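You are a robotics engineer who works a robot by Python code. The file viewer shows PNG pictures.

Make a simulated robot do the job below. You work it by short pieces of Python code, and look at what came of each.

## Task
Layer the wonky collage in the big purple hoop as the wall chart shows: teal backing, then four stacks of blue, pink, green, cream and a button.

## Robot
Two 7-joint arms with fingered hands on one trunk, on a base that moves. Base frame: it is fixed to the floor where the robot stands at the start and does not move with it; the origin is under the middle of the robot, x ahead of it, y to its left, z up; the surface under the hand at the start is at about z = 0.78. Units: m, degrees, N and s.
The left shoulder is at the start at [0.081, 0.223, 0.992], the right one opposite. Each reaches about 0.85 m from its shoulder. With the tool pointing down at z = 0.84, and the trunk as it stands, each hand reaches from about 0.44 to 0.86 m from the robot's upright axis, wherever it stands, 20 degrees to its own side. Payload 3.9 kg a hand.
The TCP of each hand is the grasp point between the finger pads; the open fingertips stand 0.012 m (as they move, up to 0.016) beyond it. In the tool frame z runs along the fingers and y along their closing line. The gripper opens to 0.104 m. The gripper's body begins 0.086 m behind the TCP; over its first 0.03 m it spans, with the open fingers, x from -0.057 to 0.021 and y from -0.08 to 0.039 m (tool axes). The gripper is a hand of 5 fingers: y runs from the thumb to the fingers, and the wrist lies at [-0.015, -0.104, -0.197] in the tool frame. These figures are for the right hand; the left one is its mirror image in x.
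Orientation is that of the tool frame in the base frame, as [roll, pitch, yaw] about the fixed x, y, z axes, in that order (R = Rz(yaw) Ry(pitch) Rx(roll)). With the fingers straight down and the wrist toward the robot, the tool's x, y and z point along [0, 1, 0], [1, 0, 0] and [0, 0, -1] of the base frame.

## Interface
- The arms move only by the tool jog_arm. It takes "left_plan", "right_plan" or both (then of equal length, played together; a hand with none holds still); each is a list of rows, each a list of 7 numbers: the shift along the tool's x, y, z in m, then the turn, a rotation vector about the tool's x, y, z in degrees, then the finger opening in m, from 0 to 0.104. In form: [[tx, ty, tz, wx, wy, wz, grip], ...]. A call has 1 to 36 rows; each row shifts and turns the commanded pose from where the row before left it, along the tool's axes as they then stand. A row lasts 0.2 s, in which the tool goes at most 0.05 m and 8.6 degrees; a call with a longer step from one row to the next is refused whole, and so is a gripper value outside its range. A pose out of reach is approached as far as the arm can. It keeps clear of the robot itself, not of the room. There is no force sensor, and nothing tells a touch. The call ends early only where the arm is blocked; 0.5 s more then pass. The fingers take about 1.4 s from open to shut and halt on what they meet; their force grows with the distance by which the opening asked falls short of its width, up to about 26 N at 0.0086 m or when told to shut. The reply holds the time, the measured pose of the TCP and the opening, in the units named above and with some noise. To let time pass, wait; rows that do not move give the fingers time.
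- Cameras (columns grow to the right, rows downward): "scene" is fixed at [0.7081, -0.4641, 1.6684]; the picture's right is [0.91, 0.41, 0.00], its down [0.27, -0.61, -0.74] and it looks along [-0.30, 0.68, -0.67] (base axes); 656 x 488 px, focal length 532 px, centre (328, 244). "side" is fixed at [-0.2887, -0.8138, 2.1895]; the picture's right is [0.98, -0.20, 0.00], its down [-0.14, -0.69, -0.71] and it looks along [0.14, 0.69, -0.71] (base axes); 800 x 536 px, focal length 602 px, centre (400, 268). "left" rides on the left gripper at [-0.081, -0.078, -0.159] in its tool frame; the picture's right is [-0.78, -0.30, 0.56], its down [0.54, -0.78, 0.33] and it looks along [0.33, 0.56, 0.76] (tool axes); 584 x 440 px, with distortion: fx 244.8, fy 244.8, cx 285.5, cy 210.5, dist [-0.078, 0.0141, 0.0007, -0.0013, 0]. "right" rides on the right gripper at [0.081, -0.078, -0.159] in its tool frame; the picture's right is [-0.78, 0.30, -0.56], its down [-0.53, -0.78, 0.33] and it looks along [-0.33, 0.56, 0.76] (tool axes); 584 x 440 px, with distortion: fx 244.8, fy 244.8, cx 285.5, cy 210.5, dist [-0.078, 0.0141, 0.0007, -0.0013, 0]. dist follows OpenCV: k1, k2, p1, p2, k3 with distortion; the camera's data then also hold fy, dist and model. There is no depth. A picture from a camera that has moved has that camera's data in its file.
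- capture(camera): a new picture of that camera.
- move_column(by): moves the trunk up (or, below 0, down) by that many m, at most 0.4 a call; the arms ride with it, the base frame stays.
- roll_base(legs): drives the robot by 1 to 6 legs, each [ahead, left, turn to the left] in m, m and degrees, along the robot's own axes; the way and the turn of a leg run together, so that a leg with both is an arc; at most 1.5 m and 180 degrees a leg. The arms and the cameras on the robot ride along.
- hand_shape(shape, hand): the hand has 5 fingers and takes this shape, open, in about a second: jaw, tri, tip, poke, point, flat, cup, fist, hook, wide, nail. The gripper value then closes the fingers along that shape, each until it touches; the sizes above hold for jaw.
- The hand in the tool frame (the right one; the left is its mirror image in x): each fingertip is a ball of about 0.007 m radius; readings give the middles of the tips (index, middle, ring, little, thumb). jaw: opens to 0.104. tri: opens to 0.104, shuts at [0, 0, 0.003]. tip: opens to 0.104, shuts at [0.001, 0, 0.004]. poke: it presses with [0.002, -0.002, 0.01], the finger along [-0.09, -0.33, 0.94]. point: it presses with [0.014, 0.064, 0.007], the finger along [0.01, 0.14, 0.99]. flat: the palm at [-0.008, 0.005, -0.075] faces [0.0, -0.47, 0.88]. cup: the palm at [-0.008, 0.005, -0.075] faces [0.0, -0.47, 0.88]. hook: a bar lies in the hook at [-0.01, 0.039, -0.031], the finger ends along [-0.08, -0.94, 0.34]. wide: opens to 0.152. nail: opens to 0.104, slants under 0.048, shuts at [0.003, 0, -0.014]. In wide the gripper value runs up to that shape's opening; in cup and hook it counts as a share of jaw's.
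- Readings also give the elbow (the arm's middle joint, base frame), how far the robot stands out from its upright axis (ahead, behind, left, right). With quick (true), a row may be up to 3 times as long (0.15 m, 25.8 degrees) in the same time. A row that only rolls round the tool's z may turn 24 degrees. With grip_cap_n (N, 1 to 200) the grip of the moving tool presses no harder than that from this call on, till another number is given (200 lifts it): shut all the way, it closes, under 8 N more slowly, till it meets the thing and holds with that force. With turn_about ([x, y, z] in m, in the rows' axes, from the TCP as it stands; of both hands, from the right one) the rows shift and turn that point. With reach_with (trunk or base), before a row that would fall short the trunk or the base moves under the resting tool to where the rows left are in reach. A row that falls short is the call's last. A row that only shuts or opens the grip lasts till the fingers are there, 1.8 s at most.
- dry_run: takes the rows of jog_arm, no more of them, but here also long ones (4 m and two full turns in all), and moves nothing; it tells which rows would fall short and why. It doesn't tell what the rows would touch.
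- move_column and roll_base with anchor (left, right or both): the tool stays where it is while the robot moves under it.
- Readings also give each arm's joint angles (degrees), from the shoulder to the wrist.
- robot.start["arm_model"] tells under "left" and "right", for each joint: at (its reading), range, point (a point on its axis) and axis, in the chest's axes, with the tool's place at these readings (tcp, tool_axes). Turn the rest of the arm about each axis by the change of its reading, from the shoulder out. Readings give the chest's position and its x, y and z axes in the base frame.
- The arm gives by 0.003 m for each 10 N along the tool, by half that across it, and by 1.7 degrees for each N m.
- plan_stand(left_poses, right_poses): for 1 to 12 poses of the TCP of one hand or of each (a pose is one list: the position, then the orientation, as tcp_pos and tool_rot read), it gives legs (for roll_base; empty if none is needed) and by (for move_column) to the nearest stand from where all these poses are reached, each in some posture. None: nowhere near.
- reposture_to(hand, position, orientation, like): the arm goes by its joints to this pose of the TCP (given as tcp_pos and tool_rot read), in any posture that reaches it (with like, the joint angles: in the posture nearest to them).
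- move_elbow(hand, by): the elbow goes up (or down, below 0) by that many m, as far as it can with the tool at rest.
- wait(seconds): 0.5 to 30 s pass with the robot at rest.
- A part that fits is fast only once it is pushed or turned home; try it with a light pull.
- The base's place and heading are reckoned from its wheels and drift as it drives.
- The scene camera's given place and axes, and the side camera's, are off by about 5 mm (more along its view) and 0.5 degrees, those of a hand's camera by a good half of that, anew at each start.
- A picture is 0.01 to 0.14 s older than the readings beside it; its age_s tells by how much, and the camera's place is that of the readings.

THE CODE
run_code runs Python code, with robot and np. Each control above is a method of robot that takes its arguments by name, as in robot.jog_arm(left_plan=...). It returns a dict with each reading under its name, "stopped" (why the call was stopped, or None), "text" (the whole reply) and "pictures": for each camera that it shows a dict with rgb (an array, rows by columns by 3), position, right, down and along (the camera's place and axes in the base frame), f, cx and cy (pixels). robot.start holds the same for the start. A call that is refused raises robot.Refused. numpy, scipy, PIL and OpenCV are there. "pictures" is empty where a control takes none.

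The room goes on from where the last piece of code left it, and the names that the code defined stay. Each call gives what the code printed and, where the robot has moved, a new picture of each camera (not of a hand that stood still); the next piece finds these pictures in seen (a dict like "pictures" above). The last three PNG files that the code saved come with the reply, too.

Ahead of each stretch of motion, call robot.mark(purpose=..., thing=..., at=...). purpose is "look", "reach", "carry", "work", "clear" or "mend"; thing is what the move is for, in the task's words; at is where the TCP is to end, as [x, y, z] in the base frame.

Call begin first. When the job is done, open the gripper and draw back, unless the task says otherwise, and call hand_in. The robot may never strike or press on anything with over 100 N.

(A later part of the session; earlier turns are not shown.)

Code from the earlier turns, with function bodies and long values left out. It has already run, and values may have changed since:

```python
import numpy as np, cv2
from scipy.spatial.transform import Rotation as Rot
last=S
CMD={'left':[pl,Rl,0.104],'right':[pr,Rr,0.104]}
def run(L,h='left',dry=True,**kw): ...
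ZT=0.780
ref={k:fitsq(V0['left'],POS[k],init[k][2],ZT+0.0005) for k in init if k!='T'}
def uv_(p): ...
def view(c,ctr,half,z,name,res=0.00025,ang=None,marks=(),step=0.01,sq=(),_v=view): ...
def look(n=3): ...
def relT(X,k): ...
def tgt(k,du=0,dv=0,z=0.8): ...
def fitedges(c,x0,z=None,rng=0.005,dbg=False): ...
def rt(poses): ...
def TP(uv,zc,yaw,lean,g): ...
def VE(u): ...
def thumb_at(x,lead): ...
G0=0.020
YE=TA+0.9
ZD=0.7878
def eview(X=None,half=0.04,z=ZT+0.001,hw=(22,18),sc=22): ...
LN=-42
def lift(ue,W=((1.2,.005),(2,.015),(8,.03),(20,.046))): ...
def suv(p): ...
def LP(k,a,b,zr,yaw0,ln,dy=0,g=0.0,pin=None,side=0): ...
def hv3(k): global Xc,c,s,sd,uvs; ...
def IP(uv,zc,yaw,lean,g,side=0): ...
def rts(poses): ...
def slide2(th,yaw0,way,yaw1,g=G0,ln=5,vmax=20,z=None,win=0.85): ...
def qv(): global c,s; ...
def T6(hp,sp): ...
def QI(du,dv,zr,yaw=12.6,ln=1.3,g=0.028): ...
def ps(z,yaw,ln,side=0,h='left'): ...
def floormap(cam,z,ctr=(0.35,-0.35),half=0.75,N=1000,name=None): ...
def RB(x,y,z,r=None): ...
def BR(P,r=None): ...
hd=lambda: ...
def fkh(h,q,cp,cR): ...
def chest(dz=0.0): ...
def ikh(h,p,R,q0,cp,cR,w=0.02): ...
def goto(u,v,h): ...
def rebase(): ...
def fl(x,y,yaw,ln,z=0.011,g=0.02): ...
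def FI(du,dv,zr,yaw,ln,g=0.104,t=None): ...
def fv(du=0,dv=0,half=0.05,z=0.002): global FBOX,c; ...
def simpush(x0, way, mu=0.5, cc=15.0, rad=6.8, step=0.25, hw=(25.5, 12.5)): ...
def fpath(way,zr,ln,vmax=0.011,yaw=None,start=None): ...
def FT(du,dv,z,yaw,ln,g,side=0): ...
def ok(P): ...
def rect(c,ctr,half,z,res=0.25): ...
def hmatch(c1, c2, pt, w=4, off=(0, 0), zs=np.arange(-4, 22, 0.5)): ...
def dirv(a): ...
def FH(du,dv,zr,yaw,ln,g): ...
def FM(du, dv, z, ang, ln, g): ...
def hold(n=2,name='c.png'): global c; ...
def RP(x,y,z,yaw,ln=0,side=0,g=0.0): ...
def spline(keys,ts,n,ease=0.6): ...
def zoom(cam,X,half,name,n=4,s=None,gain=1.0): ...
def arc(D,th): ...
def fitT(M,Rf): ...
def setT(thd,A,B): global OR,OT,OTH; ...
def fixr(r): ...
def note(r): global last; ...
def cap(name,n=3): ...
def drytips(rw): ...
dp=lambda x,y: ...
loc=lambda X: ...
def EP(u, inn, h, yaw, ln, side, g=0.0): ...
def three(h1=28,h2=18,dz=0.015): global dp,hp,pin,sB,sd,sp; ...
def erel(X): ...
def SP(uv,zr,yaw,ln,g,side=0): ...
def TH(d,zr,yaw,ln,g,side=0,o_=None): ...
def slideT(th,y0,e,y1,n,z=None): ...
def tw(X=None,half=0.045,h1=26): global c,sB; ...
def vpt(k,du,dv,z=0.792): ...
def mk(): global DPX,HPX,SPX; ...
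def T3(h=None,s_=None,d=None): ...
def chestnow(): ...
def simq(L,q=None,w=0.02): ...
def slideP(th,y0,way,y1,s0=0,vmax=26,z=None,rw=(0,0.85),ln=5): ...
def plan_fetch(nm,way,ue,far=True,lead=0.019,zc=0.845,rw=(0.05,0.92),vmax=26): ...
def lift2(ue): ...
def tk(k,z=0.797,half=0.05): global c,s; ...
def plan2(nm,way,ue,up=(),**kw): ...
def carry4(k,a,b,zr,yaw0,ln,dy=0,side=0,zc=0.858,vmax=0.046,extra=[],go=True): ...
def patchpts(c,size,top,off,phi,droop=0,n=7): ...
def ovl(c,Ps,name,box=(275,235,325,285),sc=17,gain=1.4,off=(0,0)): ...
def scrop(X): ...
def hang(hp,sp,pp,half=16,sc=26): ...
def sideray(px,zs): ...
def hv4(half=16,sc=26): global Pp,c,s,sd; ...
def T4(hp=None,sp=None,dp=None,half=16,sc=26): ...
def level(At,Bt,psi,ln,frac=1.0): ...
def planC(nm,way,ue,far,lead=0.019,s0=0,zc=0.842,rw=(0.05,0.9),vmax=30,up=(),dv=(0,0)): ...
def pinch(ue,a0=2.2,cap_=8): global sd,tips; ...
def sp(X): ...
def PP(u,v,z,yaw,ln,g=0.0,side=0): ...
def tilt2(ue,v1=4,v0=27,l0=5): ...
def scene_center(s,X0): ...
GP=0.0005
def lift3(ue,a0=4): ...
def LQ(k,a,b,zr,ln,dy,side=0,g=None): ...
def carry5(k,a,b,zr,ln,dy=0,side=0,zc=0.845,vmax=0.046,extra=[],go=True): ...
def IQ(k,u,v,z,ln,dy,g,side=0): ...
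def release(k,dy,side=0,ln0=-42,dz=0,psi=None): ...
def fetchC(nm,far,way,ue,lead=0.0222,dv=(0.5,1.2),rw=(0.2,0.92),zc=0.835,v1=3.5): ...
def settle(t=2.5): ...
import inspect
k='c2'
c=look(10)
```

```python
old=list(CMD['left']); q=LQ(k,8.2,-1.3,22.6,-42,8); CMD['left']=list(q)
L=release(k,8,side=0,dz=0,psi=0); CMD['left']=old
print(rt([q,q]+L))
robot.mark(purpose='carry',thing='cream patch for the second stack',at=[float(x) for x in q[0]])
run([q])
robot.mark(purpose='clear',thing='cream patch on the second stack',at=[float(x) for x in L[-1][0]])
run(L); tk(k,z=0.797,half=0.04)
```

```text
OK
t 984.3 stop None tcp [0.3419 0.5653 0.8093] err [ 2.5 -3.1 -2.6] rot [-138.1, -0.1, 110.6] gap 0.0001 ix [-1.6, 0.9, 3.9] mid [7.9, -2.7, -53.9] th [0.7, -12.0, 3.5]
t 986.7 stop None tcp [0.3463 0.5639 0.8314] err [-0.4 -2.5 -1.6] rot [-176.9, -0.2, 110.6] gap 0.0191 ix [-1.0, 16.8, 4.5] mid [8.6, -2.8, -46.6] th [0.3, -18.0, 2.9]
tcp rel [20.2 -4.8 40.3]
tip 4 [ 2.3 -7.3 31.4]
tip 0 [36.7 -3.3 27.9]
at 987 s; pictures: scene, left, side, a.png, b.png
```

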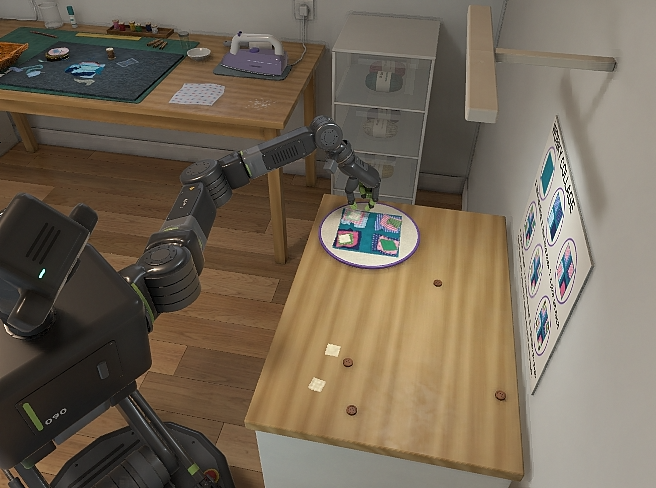

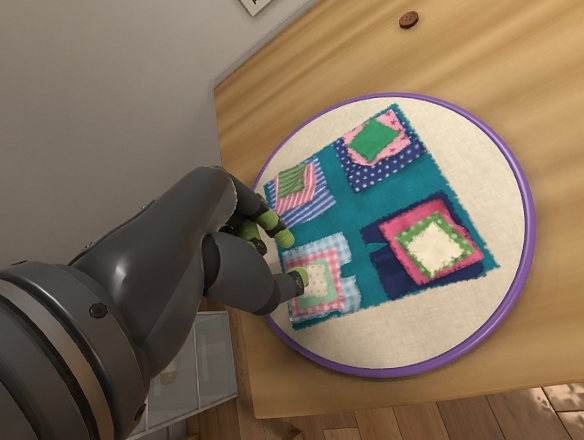

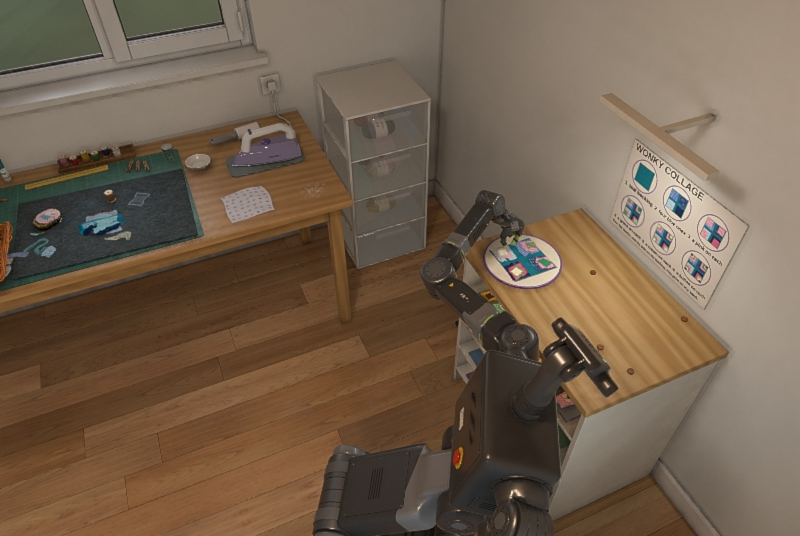

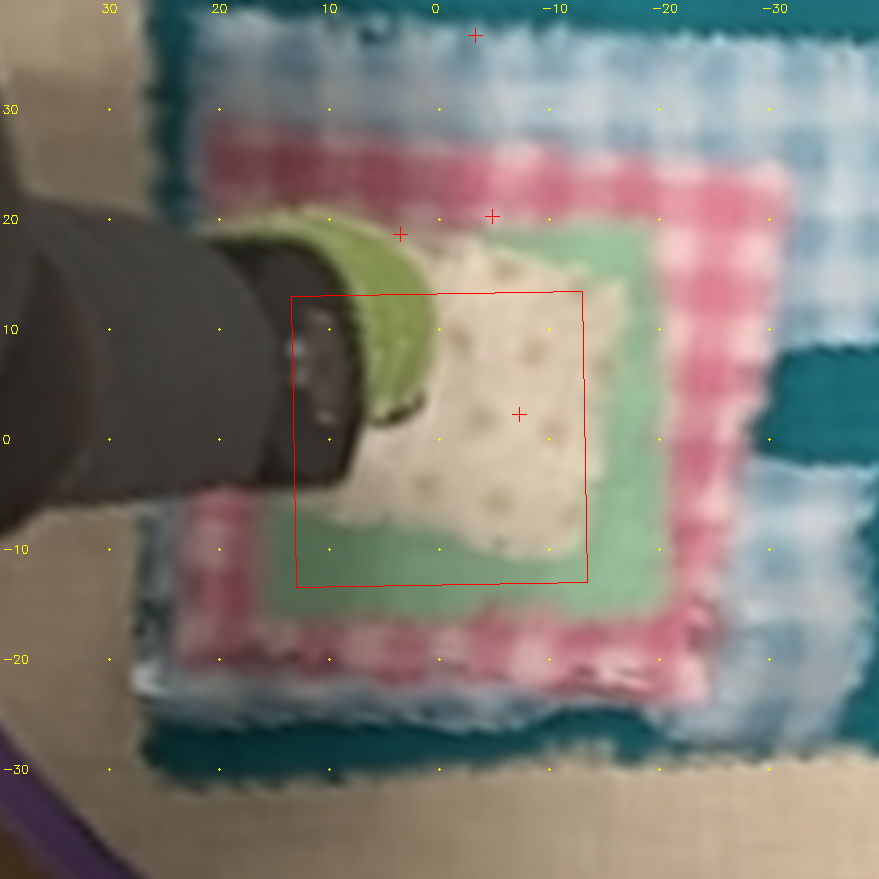

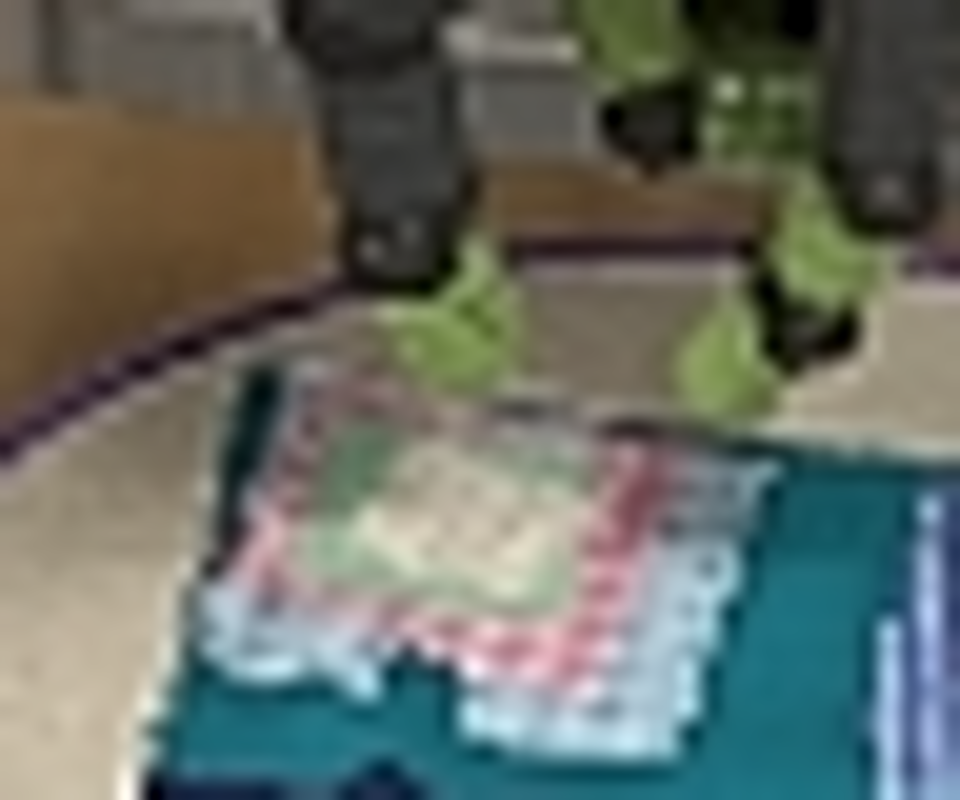

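```python
CR={'1':(-0.5,2,20),'2':(3.5,0,-9)}
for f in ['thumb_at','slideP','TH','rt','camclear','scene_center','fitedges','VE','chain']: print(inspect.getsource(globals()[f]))
print(ref['c3'],ref['c4'])
A,B,C,D=fetchC('c4',False,[],-29)
print(len(A),len(B),len(C),len(D),rt(A+B+C+D+lift3(-29)))
for x in C: print(uv_(x[0]),np.round(Rot.from_matrix(x[1]).as_euler('xyz',degrees=True),1))
```

```text
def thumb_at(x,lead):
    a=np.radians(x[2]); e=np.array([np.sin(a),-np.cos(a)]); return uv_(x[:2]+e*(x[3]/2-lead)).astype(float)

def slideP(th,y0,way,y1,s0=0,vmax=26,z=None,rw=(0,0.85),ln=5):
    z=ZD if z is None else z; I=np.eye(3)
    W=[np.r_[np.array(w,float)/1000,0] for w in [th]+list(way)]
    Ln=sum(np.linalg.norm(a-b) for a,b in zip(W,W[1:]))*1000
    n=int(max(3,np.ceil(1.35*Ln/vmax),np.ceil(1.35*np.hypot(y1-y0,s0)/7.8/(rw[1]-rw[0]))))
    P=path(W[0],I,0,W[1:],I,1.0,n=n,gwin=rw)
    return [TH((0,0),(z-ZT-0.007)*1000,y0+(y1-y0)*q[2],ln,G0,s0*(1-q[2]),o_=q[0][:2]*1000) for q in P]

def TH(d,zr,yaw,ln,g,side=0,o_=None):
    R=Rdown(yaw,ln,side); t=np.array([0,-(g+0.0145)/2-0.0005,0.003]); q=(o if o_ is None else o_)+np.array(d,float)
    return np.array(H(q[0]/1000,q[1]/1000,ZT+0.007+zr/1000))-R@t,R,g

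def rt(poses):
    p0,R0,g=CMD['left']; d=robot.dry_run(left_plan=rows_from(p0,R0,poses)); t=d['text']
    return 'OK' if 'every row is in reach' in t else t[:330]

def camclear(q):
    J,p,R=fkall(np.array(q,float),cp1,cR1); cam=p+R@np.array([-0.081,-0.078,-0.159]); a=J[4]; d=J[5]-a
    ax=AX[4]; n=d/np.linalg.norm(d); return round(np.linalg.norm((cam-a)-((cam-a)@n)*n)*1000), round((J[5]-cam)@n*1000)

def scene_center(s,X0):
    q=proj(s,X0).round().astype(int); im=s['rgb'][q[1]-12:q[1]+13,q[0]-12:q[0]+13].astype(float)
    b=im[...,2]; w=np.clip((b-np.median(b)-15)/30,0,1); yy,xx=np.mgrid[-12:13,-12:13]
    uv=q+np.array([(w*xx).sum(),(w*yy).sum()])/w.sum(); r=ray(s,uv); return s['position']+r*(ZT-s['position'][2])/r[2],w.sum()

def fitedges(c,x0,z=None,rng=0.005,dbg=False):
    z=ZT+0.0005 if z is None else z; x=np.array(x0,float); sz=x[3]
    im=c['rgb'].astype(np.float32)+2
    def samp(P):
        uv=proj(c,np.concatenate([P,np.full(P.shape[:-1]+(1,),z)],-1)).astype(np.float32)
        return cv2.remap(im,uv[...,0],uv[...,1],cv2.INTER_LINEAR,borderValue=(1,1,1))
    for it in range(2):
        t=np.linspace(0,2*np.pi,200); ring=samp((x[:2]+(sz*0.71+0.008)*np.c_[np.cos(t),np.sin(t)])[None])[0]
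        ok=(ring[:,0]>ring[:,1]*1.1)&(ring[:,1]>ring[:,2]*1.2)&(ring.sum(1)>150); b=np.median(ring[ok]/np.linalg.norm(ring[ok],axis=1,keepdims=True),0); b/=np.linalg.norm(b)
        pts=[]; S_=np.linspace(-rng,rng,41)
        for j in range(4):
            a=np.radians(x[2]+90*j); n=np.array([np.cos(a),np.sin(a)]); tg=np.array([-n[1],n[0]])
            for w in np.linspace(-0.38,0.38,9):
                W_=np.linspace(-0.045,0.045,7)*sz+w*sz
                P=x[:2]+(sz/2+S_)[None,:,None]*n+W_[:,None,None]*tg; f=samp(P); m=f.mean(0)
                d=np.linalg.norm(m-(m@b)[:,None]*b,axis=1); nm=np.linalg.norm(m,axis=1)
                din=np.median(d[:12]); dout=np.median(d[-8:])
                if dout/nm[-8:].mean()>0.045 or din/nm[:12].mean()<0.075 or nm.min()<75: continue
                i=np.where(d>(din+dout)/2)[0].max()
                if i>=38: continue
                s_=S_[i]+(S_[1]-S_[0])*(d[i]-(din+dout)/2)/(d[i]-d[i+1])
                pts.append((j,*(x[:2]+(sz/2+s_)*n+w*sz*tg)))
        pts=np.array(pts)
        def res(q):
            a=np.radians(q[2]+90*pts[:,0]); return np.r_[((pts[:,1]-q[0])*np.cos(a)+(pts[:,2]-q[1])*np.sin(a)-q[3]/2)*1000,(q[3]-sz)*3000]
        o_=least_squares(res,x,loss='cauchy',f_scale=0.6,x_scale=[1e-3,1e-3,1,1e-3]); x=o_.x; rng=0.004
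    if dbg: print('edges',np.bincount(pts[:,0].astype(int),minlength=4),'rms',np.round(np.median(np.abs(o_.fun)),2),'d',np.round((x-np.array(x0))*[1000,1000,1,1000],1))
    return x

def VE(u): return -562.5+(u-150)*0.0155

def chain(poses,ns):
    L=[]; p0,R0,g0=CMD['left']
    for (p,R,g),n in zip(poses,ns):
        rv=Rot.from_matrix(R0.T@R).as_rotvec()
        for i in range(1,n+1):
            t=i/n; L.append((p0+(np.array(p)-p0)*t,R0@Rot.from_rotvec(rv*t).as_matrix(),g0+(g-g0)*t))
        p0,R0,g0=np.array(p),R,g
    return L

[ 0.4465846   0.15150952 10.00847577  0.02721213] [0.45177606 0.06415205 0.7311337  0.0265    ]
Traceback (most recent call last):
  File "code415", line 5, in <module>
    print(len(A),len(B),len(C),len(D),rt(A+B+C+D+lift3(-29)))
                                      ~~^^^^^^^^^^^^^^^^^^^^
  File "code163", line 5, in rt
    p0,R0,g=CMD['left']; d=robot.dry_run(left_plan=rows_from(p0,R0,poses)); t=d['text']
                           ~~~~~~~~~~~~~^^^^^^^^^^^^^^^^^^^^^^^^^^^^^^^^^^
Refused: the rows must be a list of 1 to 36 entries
at 987 s; pictures: none, as the robot has not moved
```

```python
print(len(A),len(B),len(C),len(D),rt(A[::2]+B+C+D+lift3(-29)))
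for x in C: print(uv_(x[0]),np.round(Rot.from_matrix(x[1]).as_euler('xyz',degrees=True),1))
```

```text
22 2 4 6 OK
[ -30.9 -486.7] [175.    0.    0.7]
[ -29.9 -513.3] [175.    0.    5.7]
[ -28.9 -539.7] [175.    0.   10.8]
[ -28.7 -555.7] [175.    0.   12.6]
at 987 s; pictures: scene, side
```

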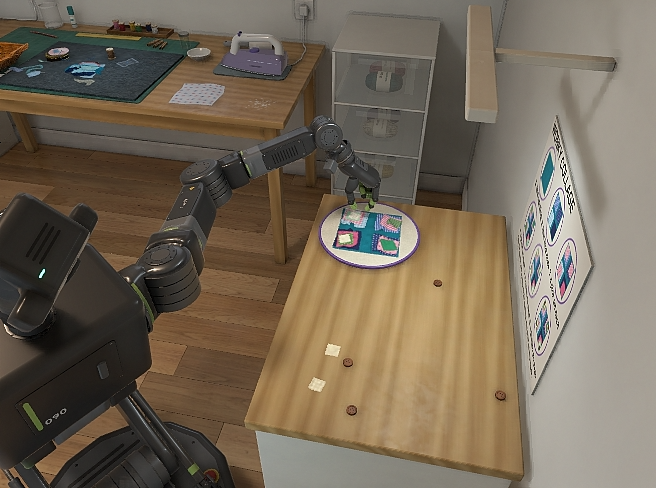

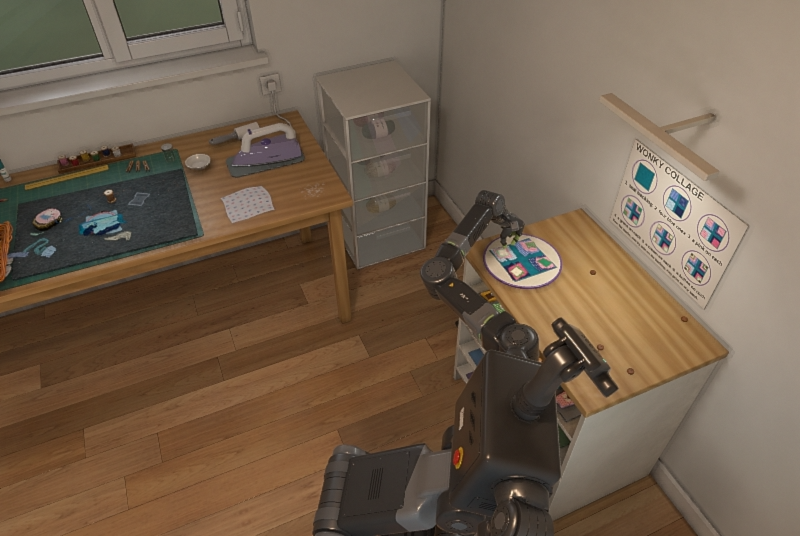

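```python
robot.mark(purpose='reach',thing='cream patch for the third stack',at=[float(x) for x in B[-1][0]])
run(A); XT=np.r_[ref['c4'][:2],ZT]; tw(XT,half=0.035,h1=18)
x=fitedges(c,ref['c4'],dbg=True); print(x,uv_(x[:2]),thumb_at(x,0.0222))
```

```text
t 991.4 stop None tcp [0.4531 0.0541 0.7956] err [ 1.  -2.8 -2.9] rot [174.8, 0.3, 0.8] gap 0.0191 ix [-1.0, 16.8, 4.5] mid [8.6, -2.8, -46.6] th [0.3, -18.0, 2.9]
ctr [ -29.4 -463.5] index [ -5.1 -25.2] 5.9 thumb [2.8 8.7] 4.4 cam [-61.8  96. ] 168
edges [2 5 9 9] rms 0.19 d [-1.1 -1.5 -0.6 -1.4]
[0.45066018 0.06267105 0.10335353 0.02508303] [ -30.8 -464.8] [ -28.8 -455.3]
at 991 s; pictures: scene, left, side, a.png, b.png
```

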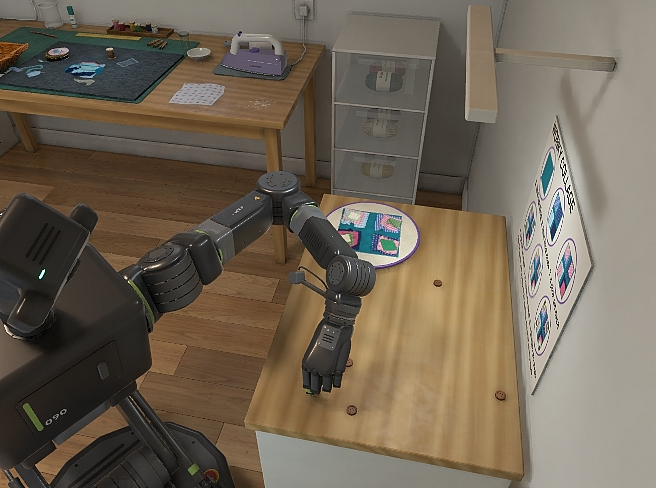

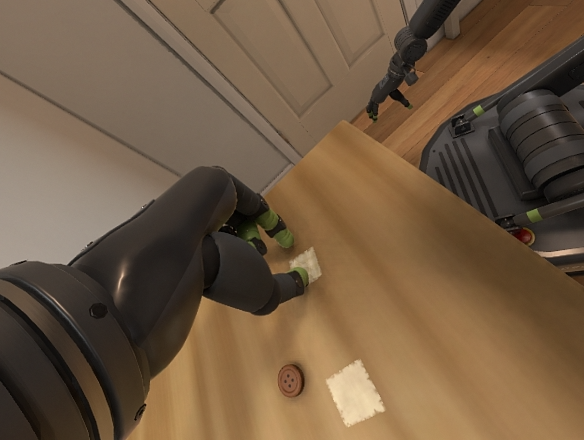

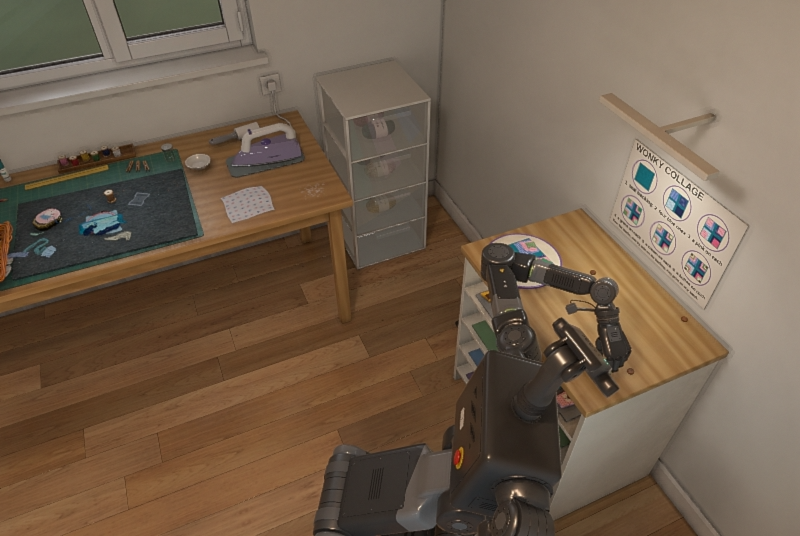

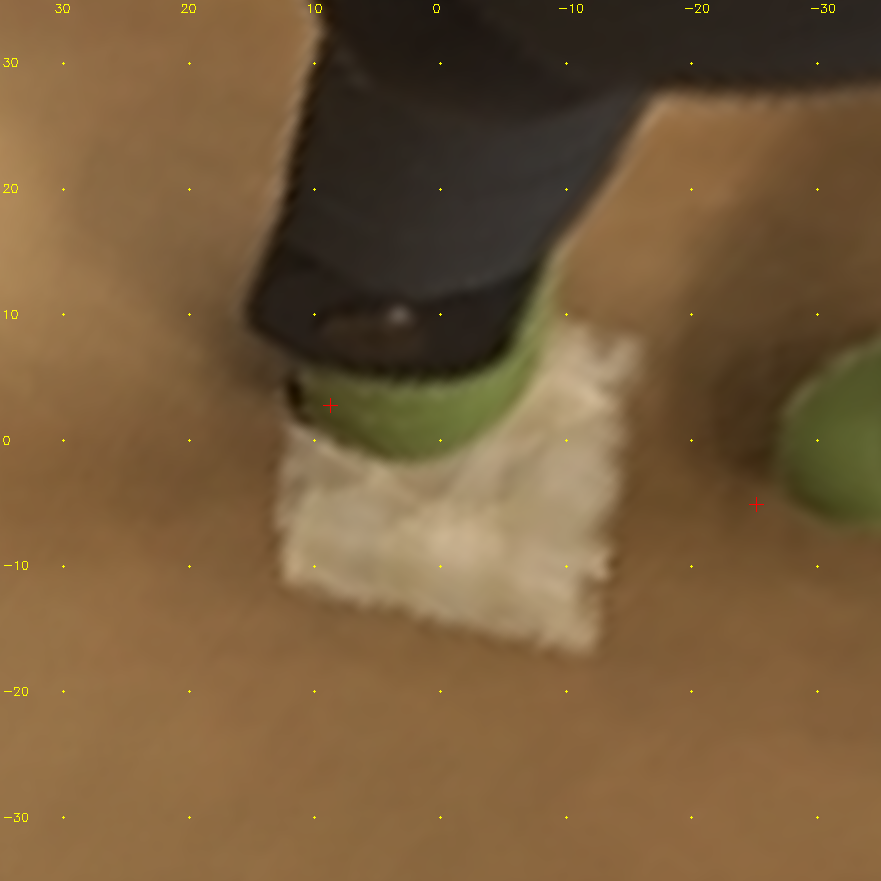

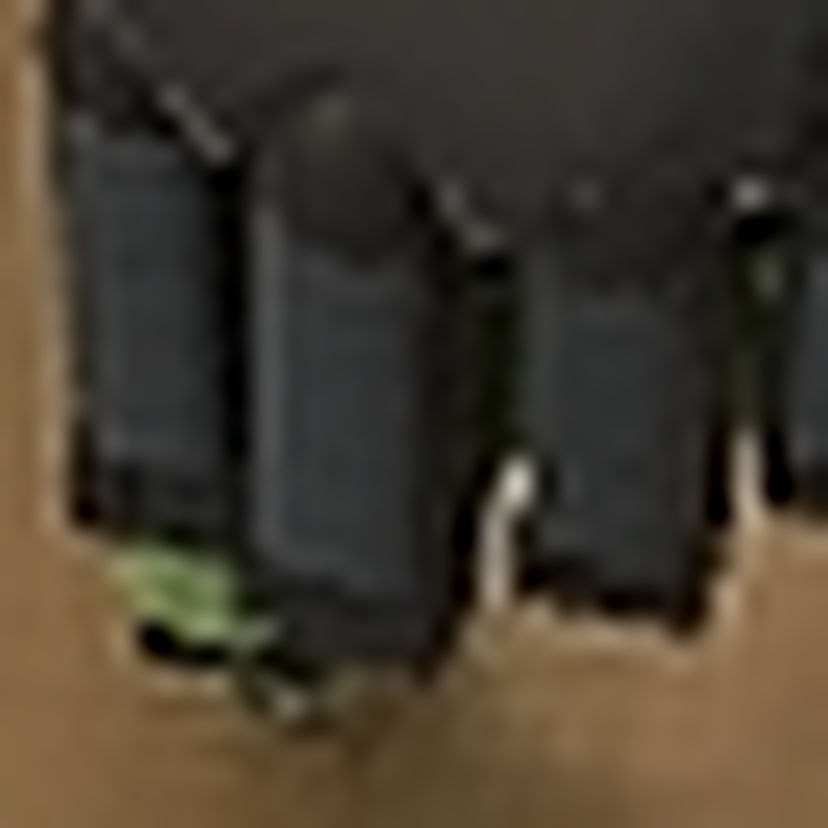

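```python
ue=-30
x=np.array(ref['c4'],float); th=thumb_at(x,0.0222)+(-1.8,0.8)
B=[TH((0,0),z,x[2],5,G0,o_=th) for z in (3,0.8)]
C=slideP(th,x[2],[(ue,VE(ue)+27)],YE,0,rw=(0.1,0.92),vmax=24); D=tilt2(ue,3.5)
run(B); tw(XT,half=0.035,h1=18)
```

```text
t 992.1 stop None tcp [0.4506 0.054  0.7935] err [ 0.7 -2.1  1.2] rot [175.0, 0.2, 0.6] gap 0.0192 ix [-1.0, 16.8, 4.5] mid [8.6, -2.8, -46.6] th [0.3, -18.0, 2.9]
ctr [ -29.4 -463.5] index [ -7.5 -25.8] 3.6 thumb [0.5 8.2] 2.1 cam [-64.3  95.3] 165
at 992 s; pictures: scene, side, a.png, b.png
```

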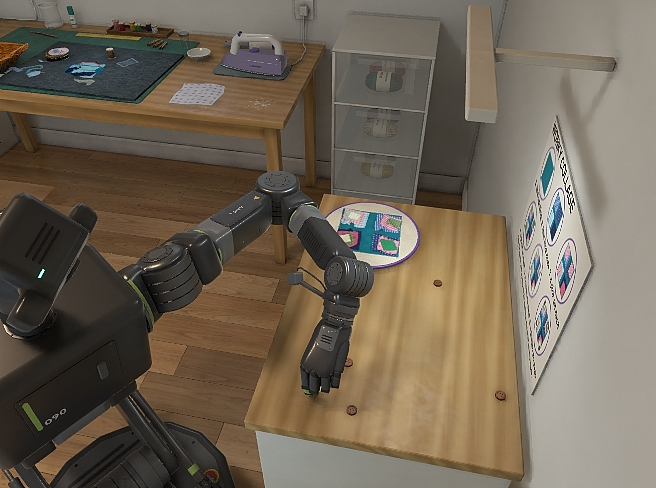

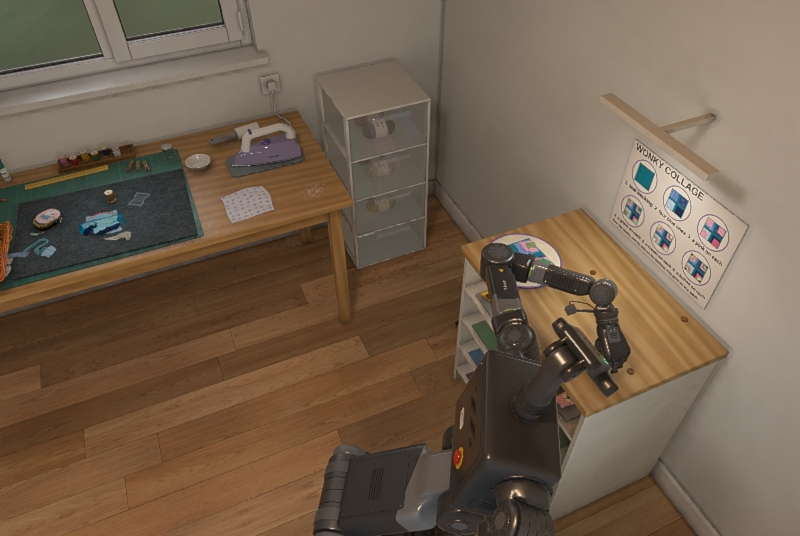

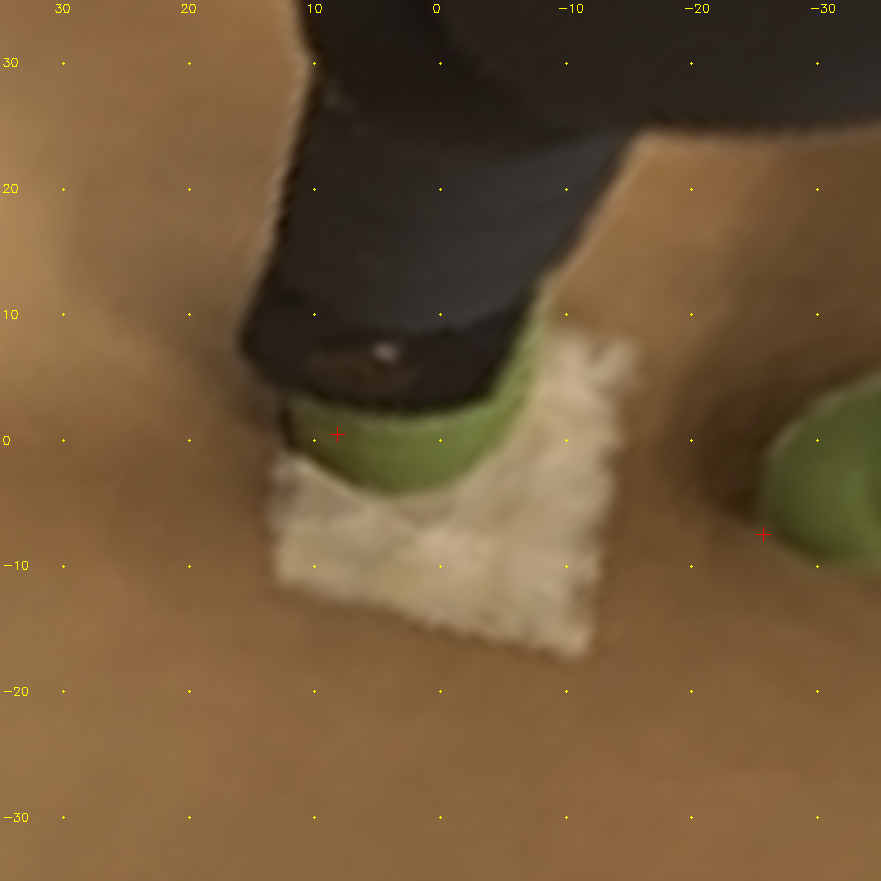

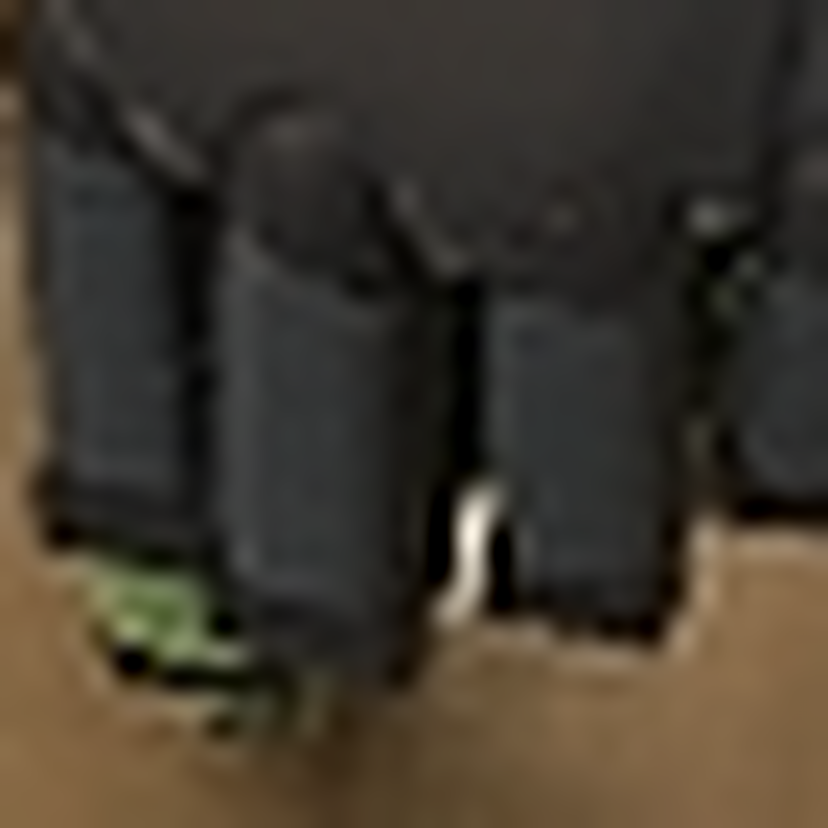

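```python
robot.mark(purpose='work',thing='cream patch, slid to the table edge',at=[float(x) for x in D[-1][0]])
run(C+D); c,s=eview(half=0.035)
```

```text
t 994.8 stop None tcp [ 0.4759 -0.0511  0.7766] err [ 1.4 -4.1 -1.6] rot [-137.7, 0.2, 12.7] gap 0.0181 ix [-1.0, 16.8, 4.5] mid [8.6, -2.8, -46.6] th [0.4, -19.2, 3.5]
thumb [ -28.7 -563.8] in from edge 1.5 z 7.3 | index [ -29.8 -589.8] -17.7
at 995 s; pictures: scene, left, side, a.png, b.png
```

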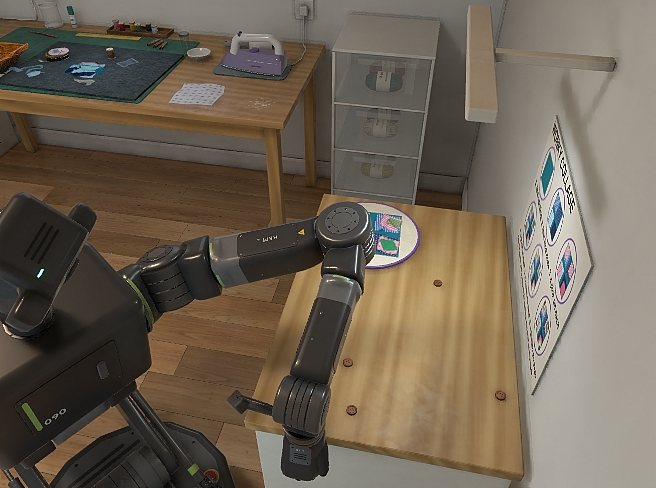

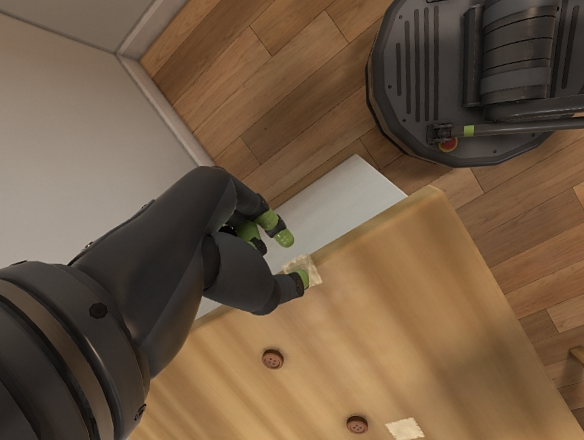

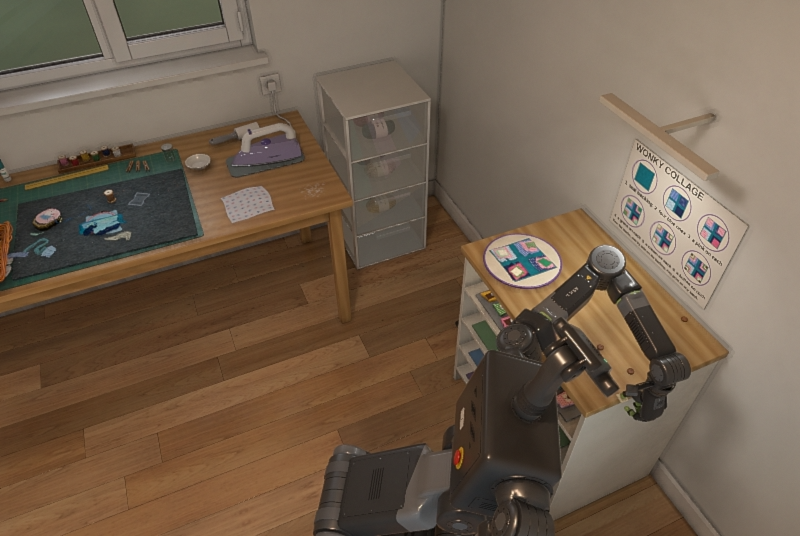

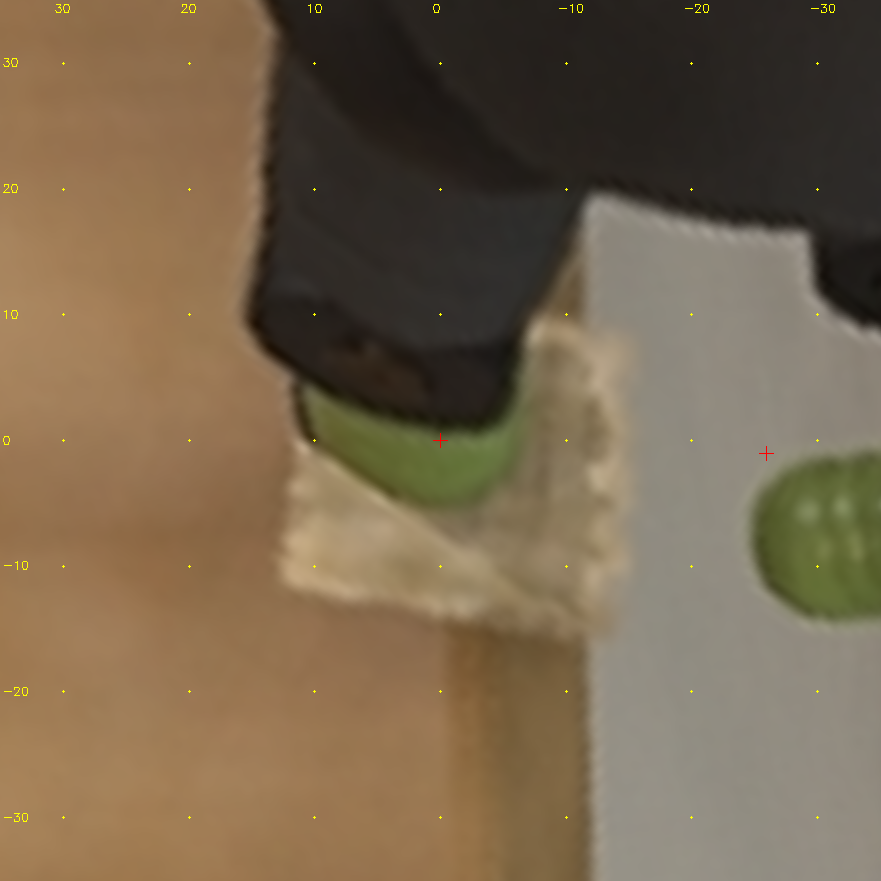

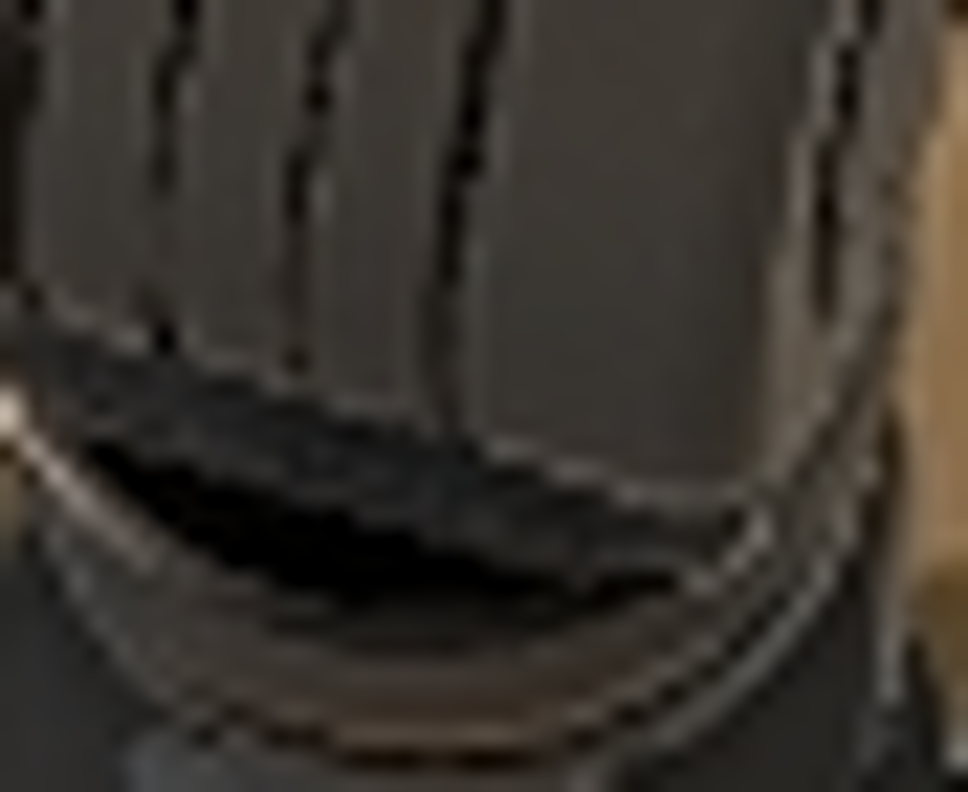

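```python
L=[TP((ue,VE(ue)+3.5),ZD,YE,LN,g) for g in (0.014,0.007,GP,GP)]
robot.mark(purpose='reach',thing='cream patch for the third stack',at=[float(x) for x in L[-1][0]])
run(L,grip_cap_n=4); settle(2.0); hold(4)
```

```text
t 996.4 stop None tcp [ 0.474  -0.0432  0.7835] err [ 1.1 -3.3 -1.2] rot [-137.9, 0.2, 12.6] gap 0.0036 ix [-0.9, 6.9, 3.9] mid [9.4, -4.4, -47.2] th [0.1, -10.7, 3.2]
t 998.7 stop None tcp [ 0.4744 -0.0439  0.7836] err [ 1.5 -4.  -1.1] rot [-137.9, 0.1, 12.6] gap 0.0001 ix [-2.4, 3.4, 4.2] mid [8.3, -4.2, -55.8] th [-0.4, -10.4, 4.4]
tip distance 13.945608627808253
at 999 s; pictures: scene, left, side, c.png
```

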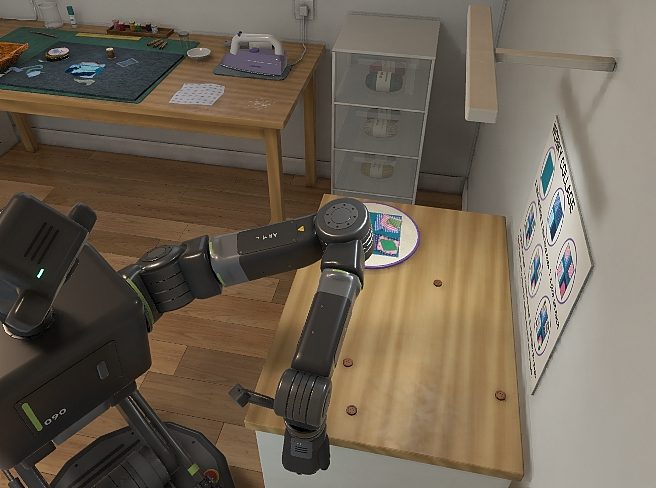

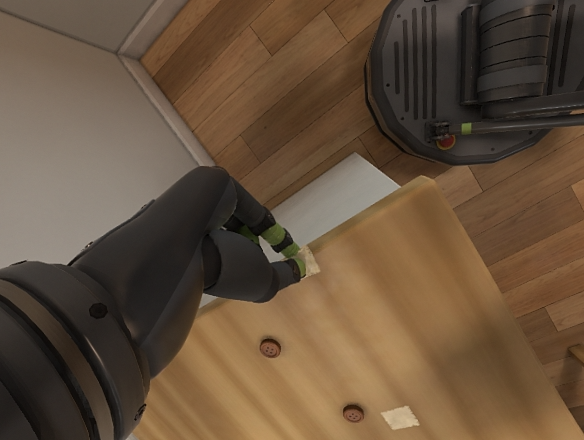

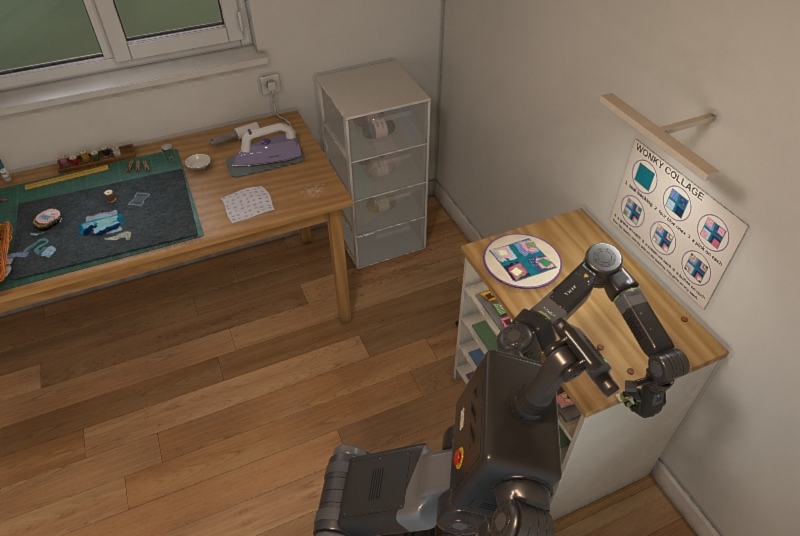

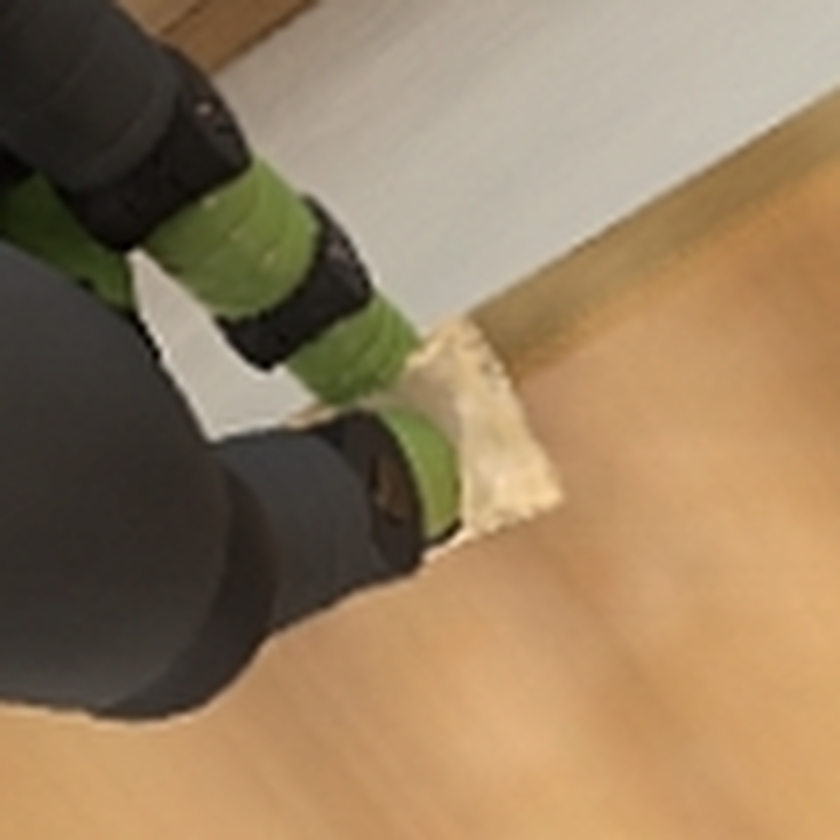

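```python
k='c3'
robot.mark(purpose='carry',thing='cream patch for the third stack',at=[float(x) for x in LQ(k,-4,0,33,-42,0,12)[0]])
run(lift3(ue)); hv4()
T=np.array(last['left_fingertips']); print(T[[0,4]]*1000,np.linalg.norm(T[0]-T[4])*1000)
```

```text
t 1000.7 stop None tcp [ 0.4691 -0.022   0.815 ] err [ 0.4 -2.1 -3.7] rot [-137.8, 0.1, 12.5] gap 0.0001 ix [-2.4, 3.4, 4.2] mid [8.3, -4.2, -55.8] th [0.3, -8.9, 2.3]
[[-2.4  3.4  4.2]
 [ 0.3 -8.9  2.3]] 12.735383779062177
at 1011 s; pictures: scene, left, side, c.png, a.png, b.png
```

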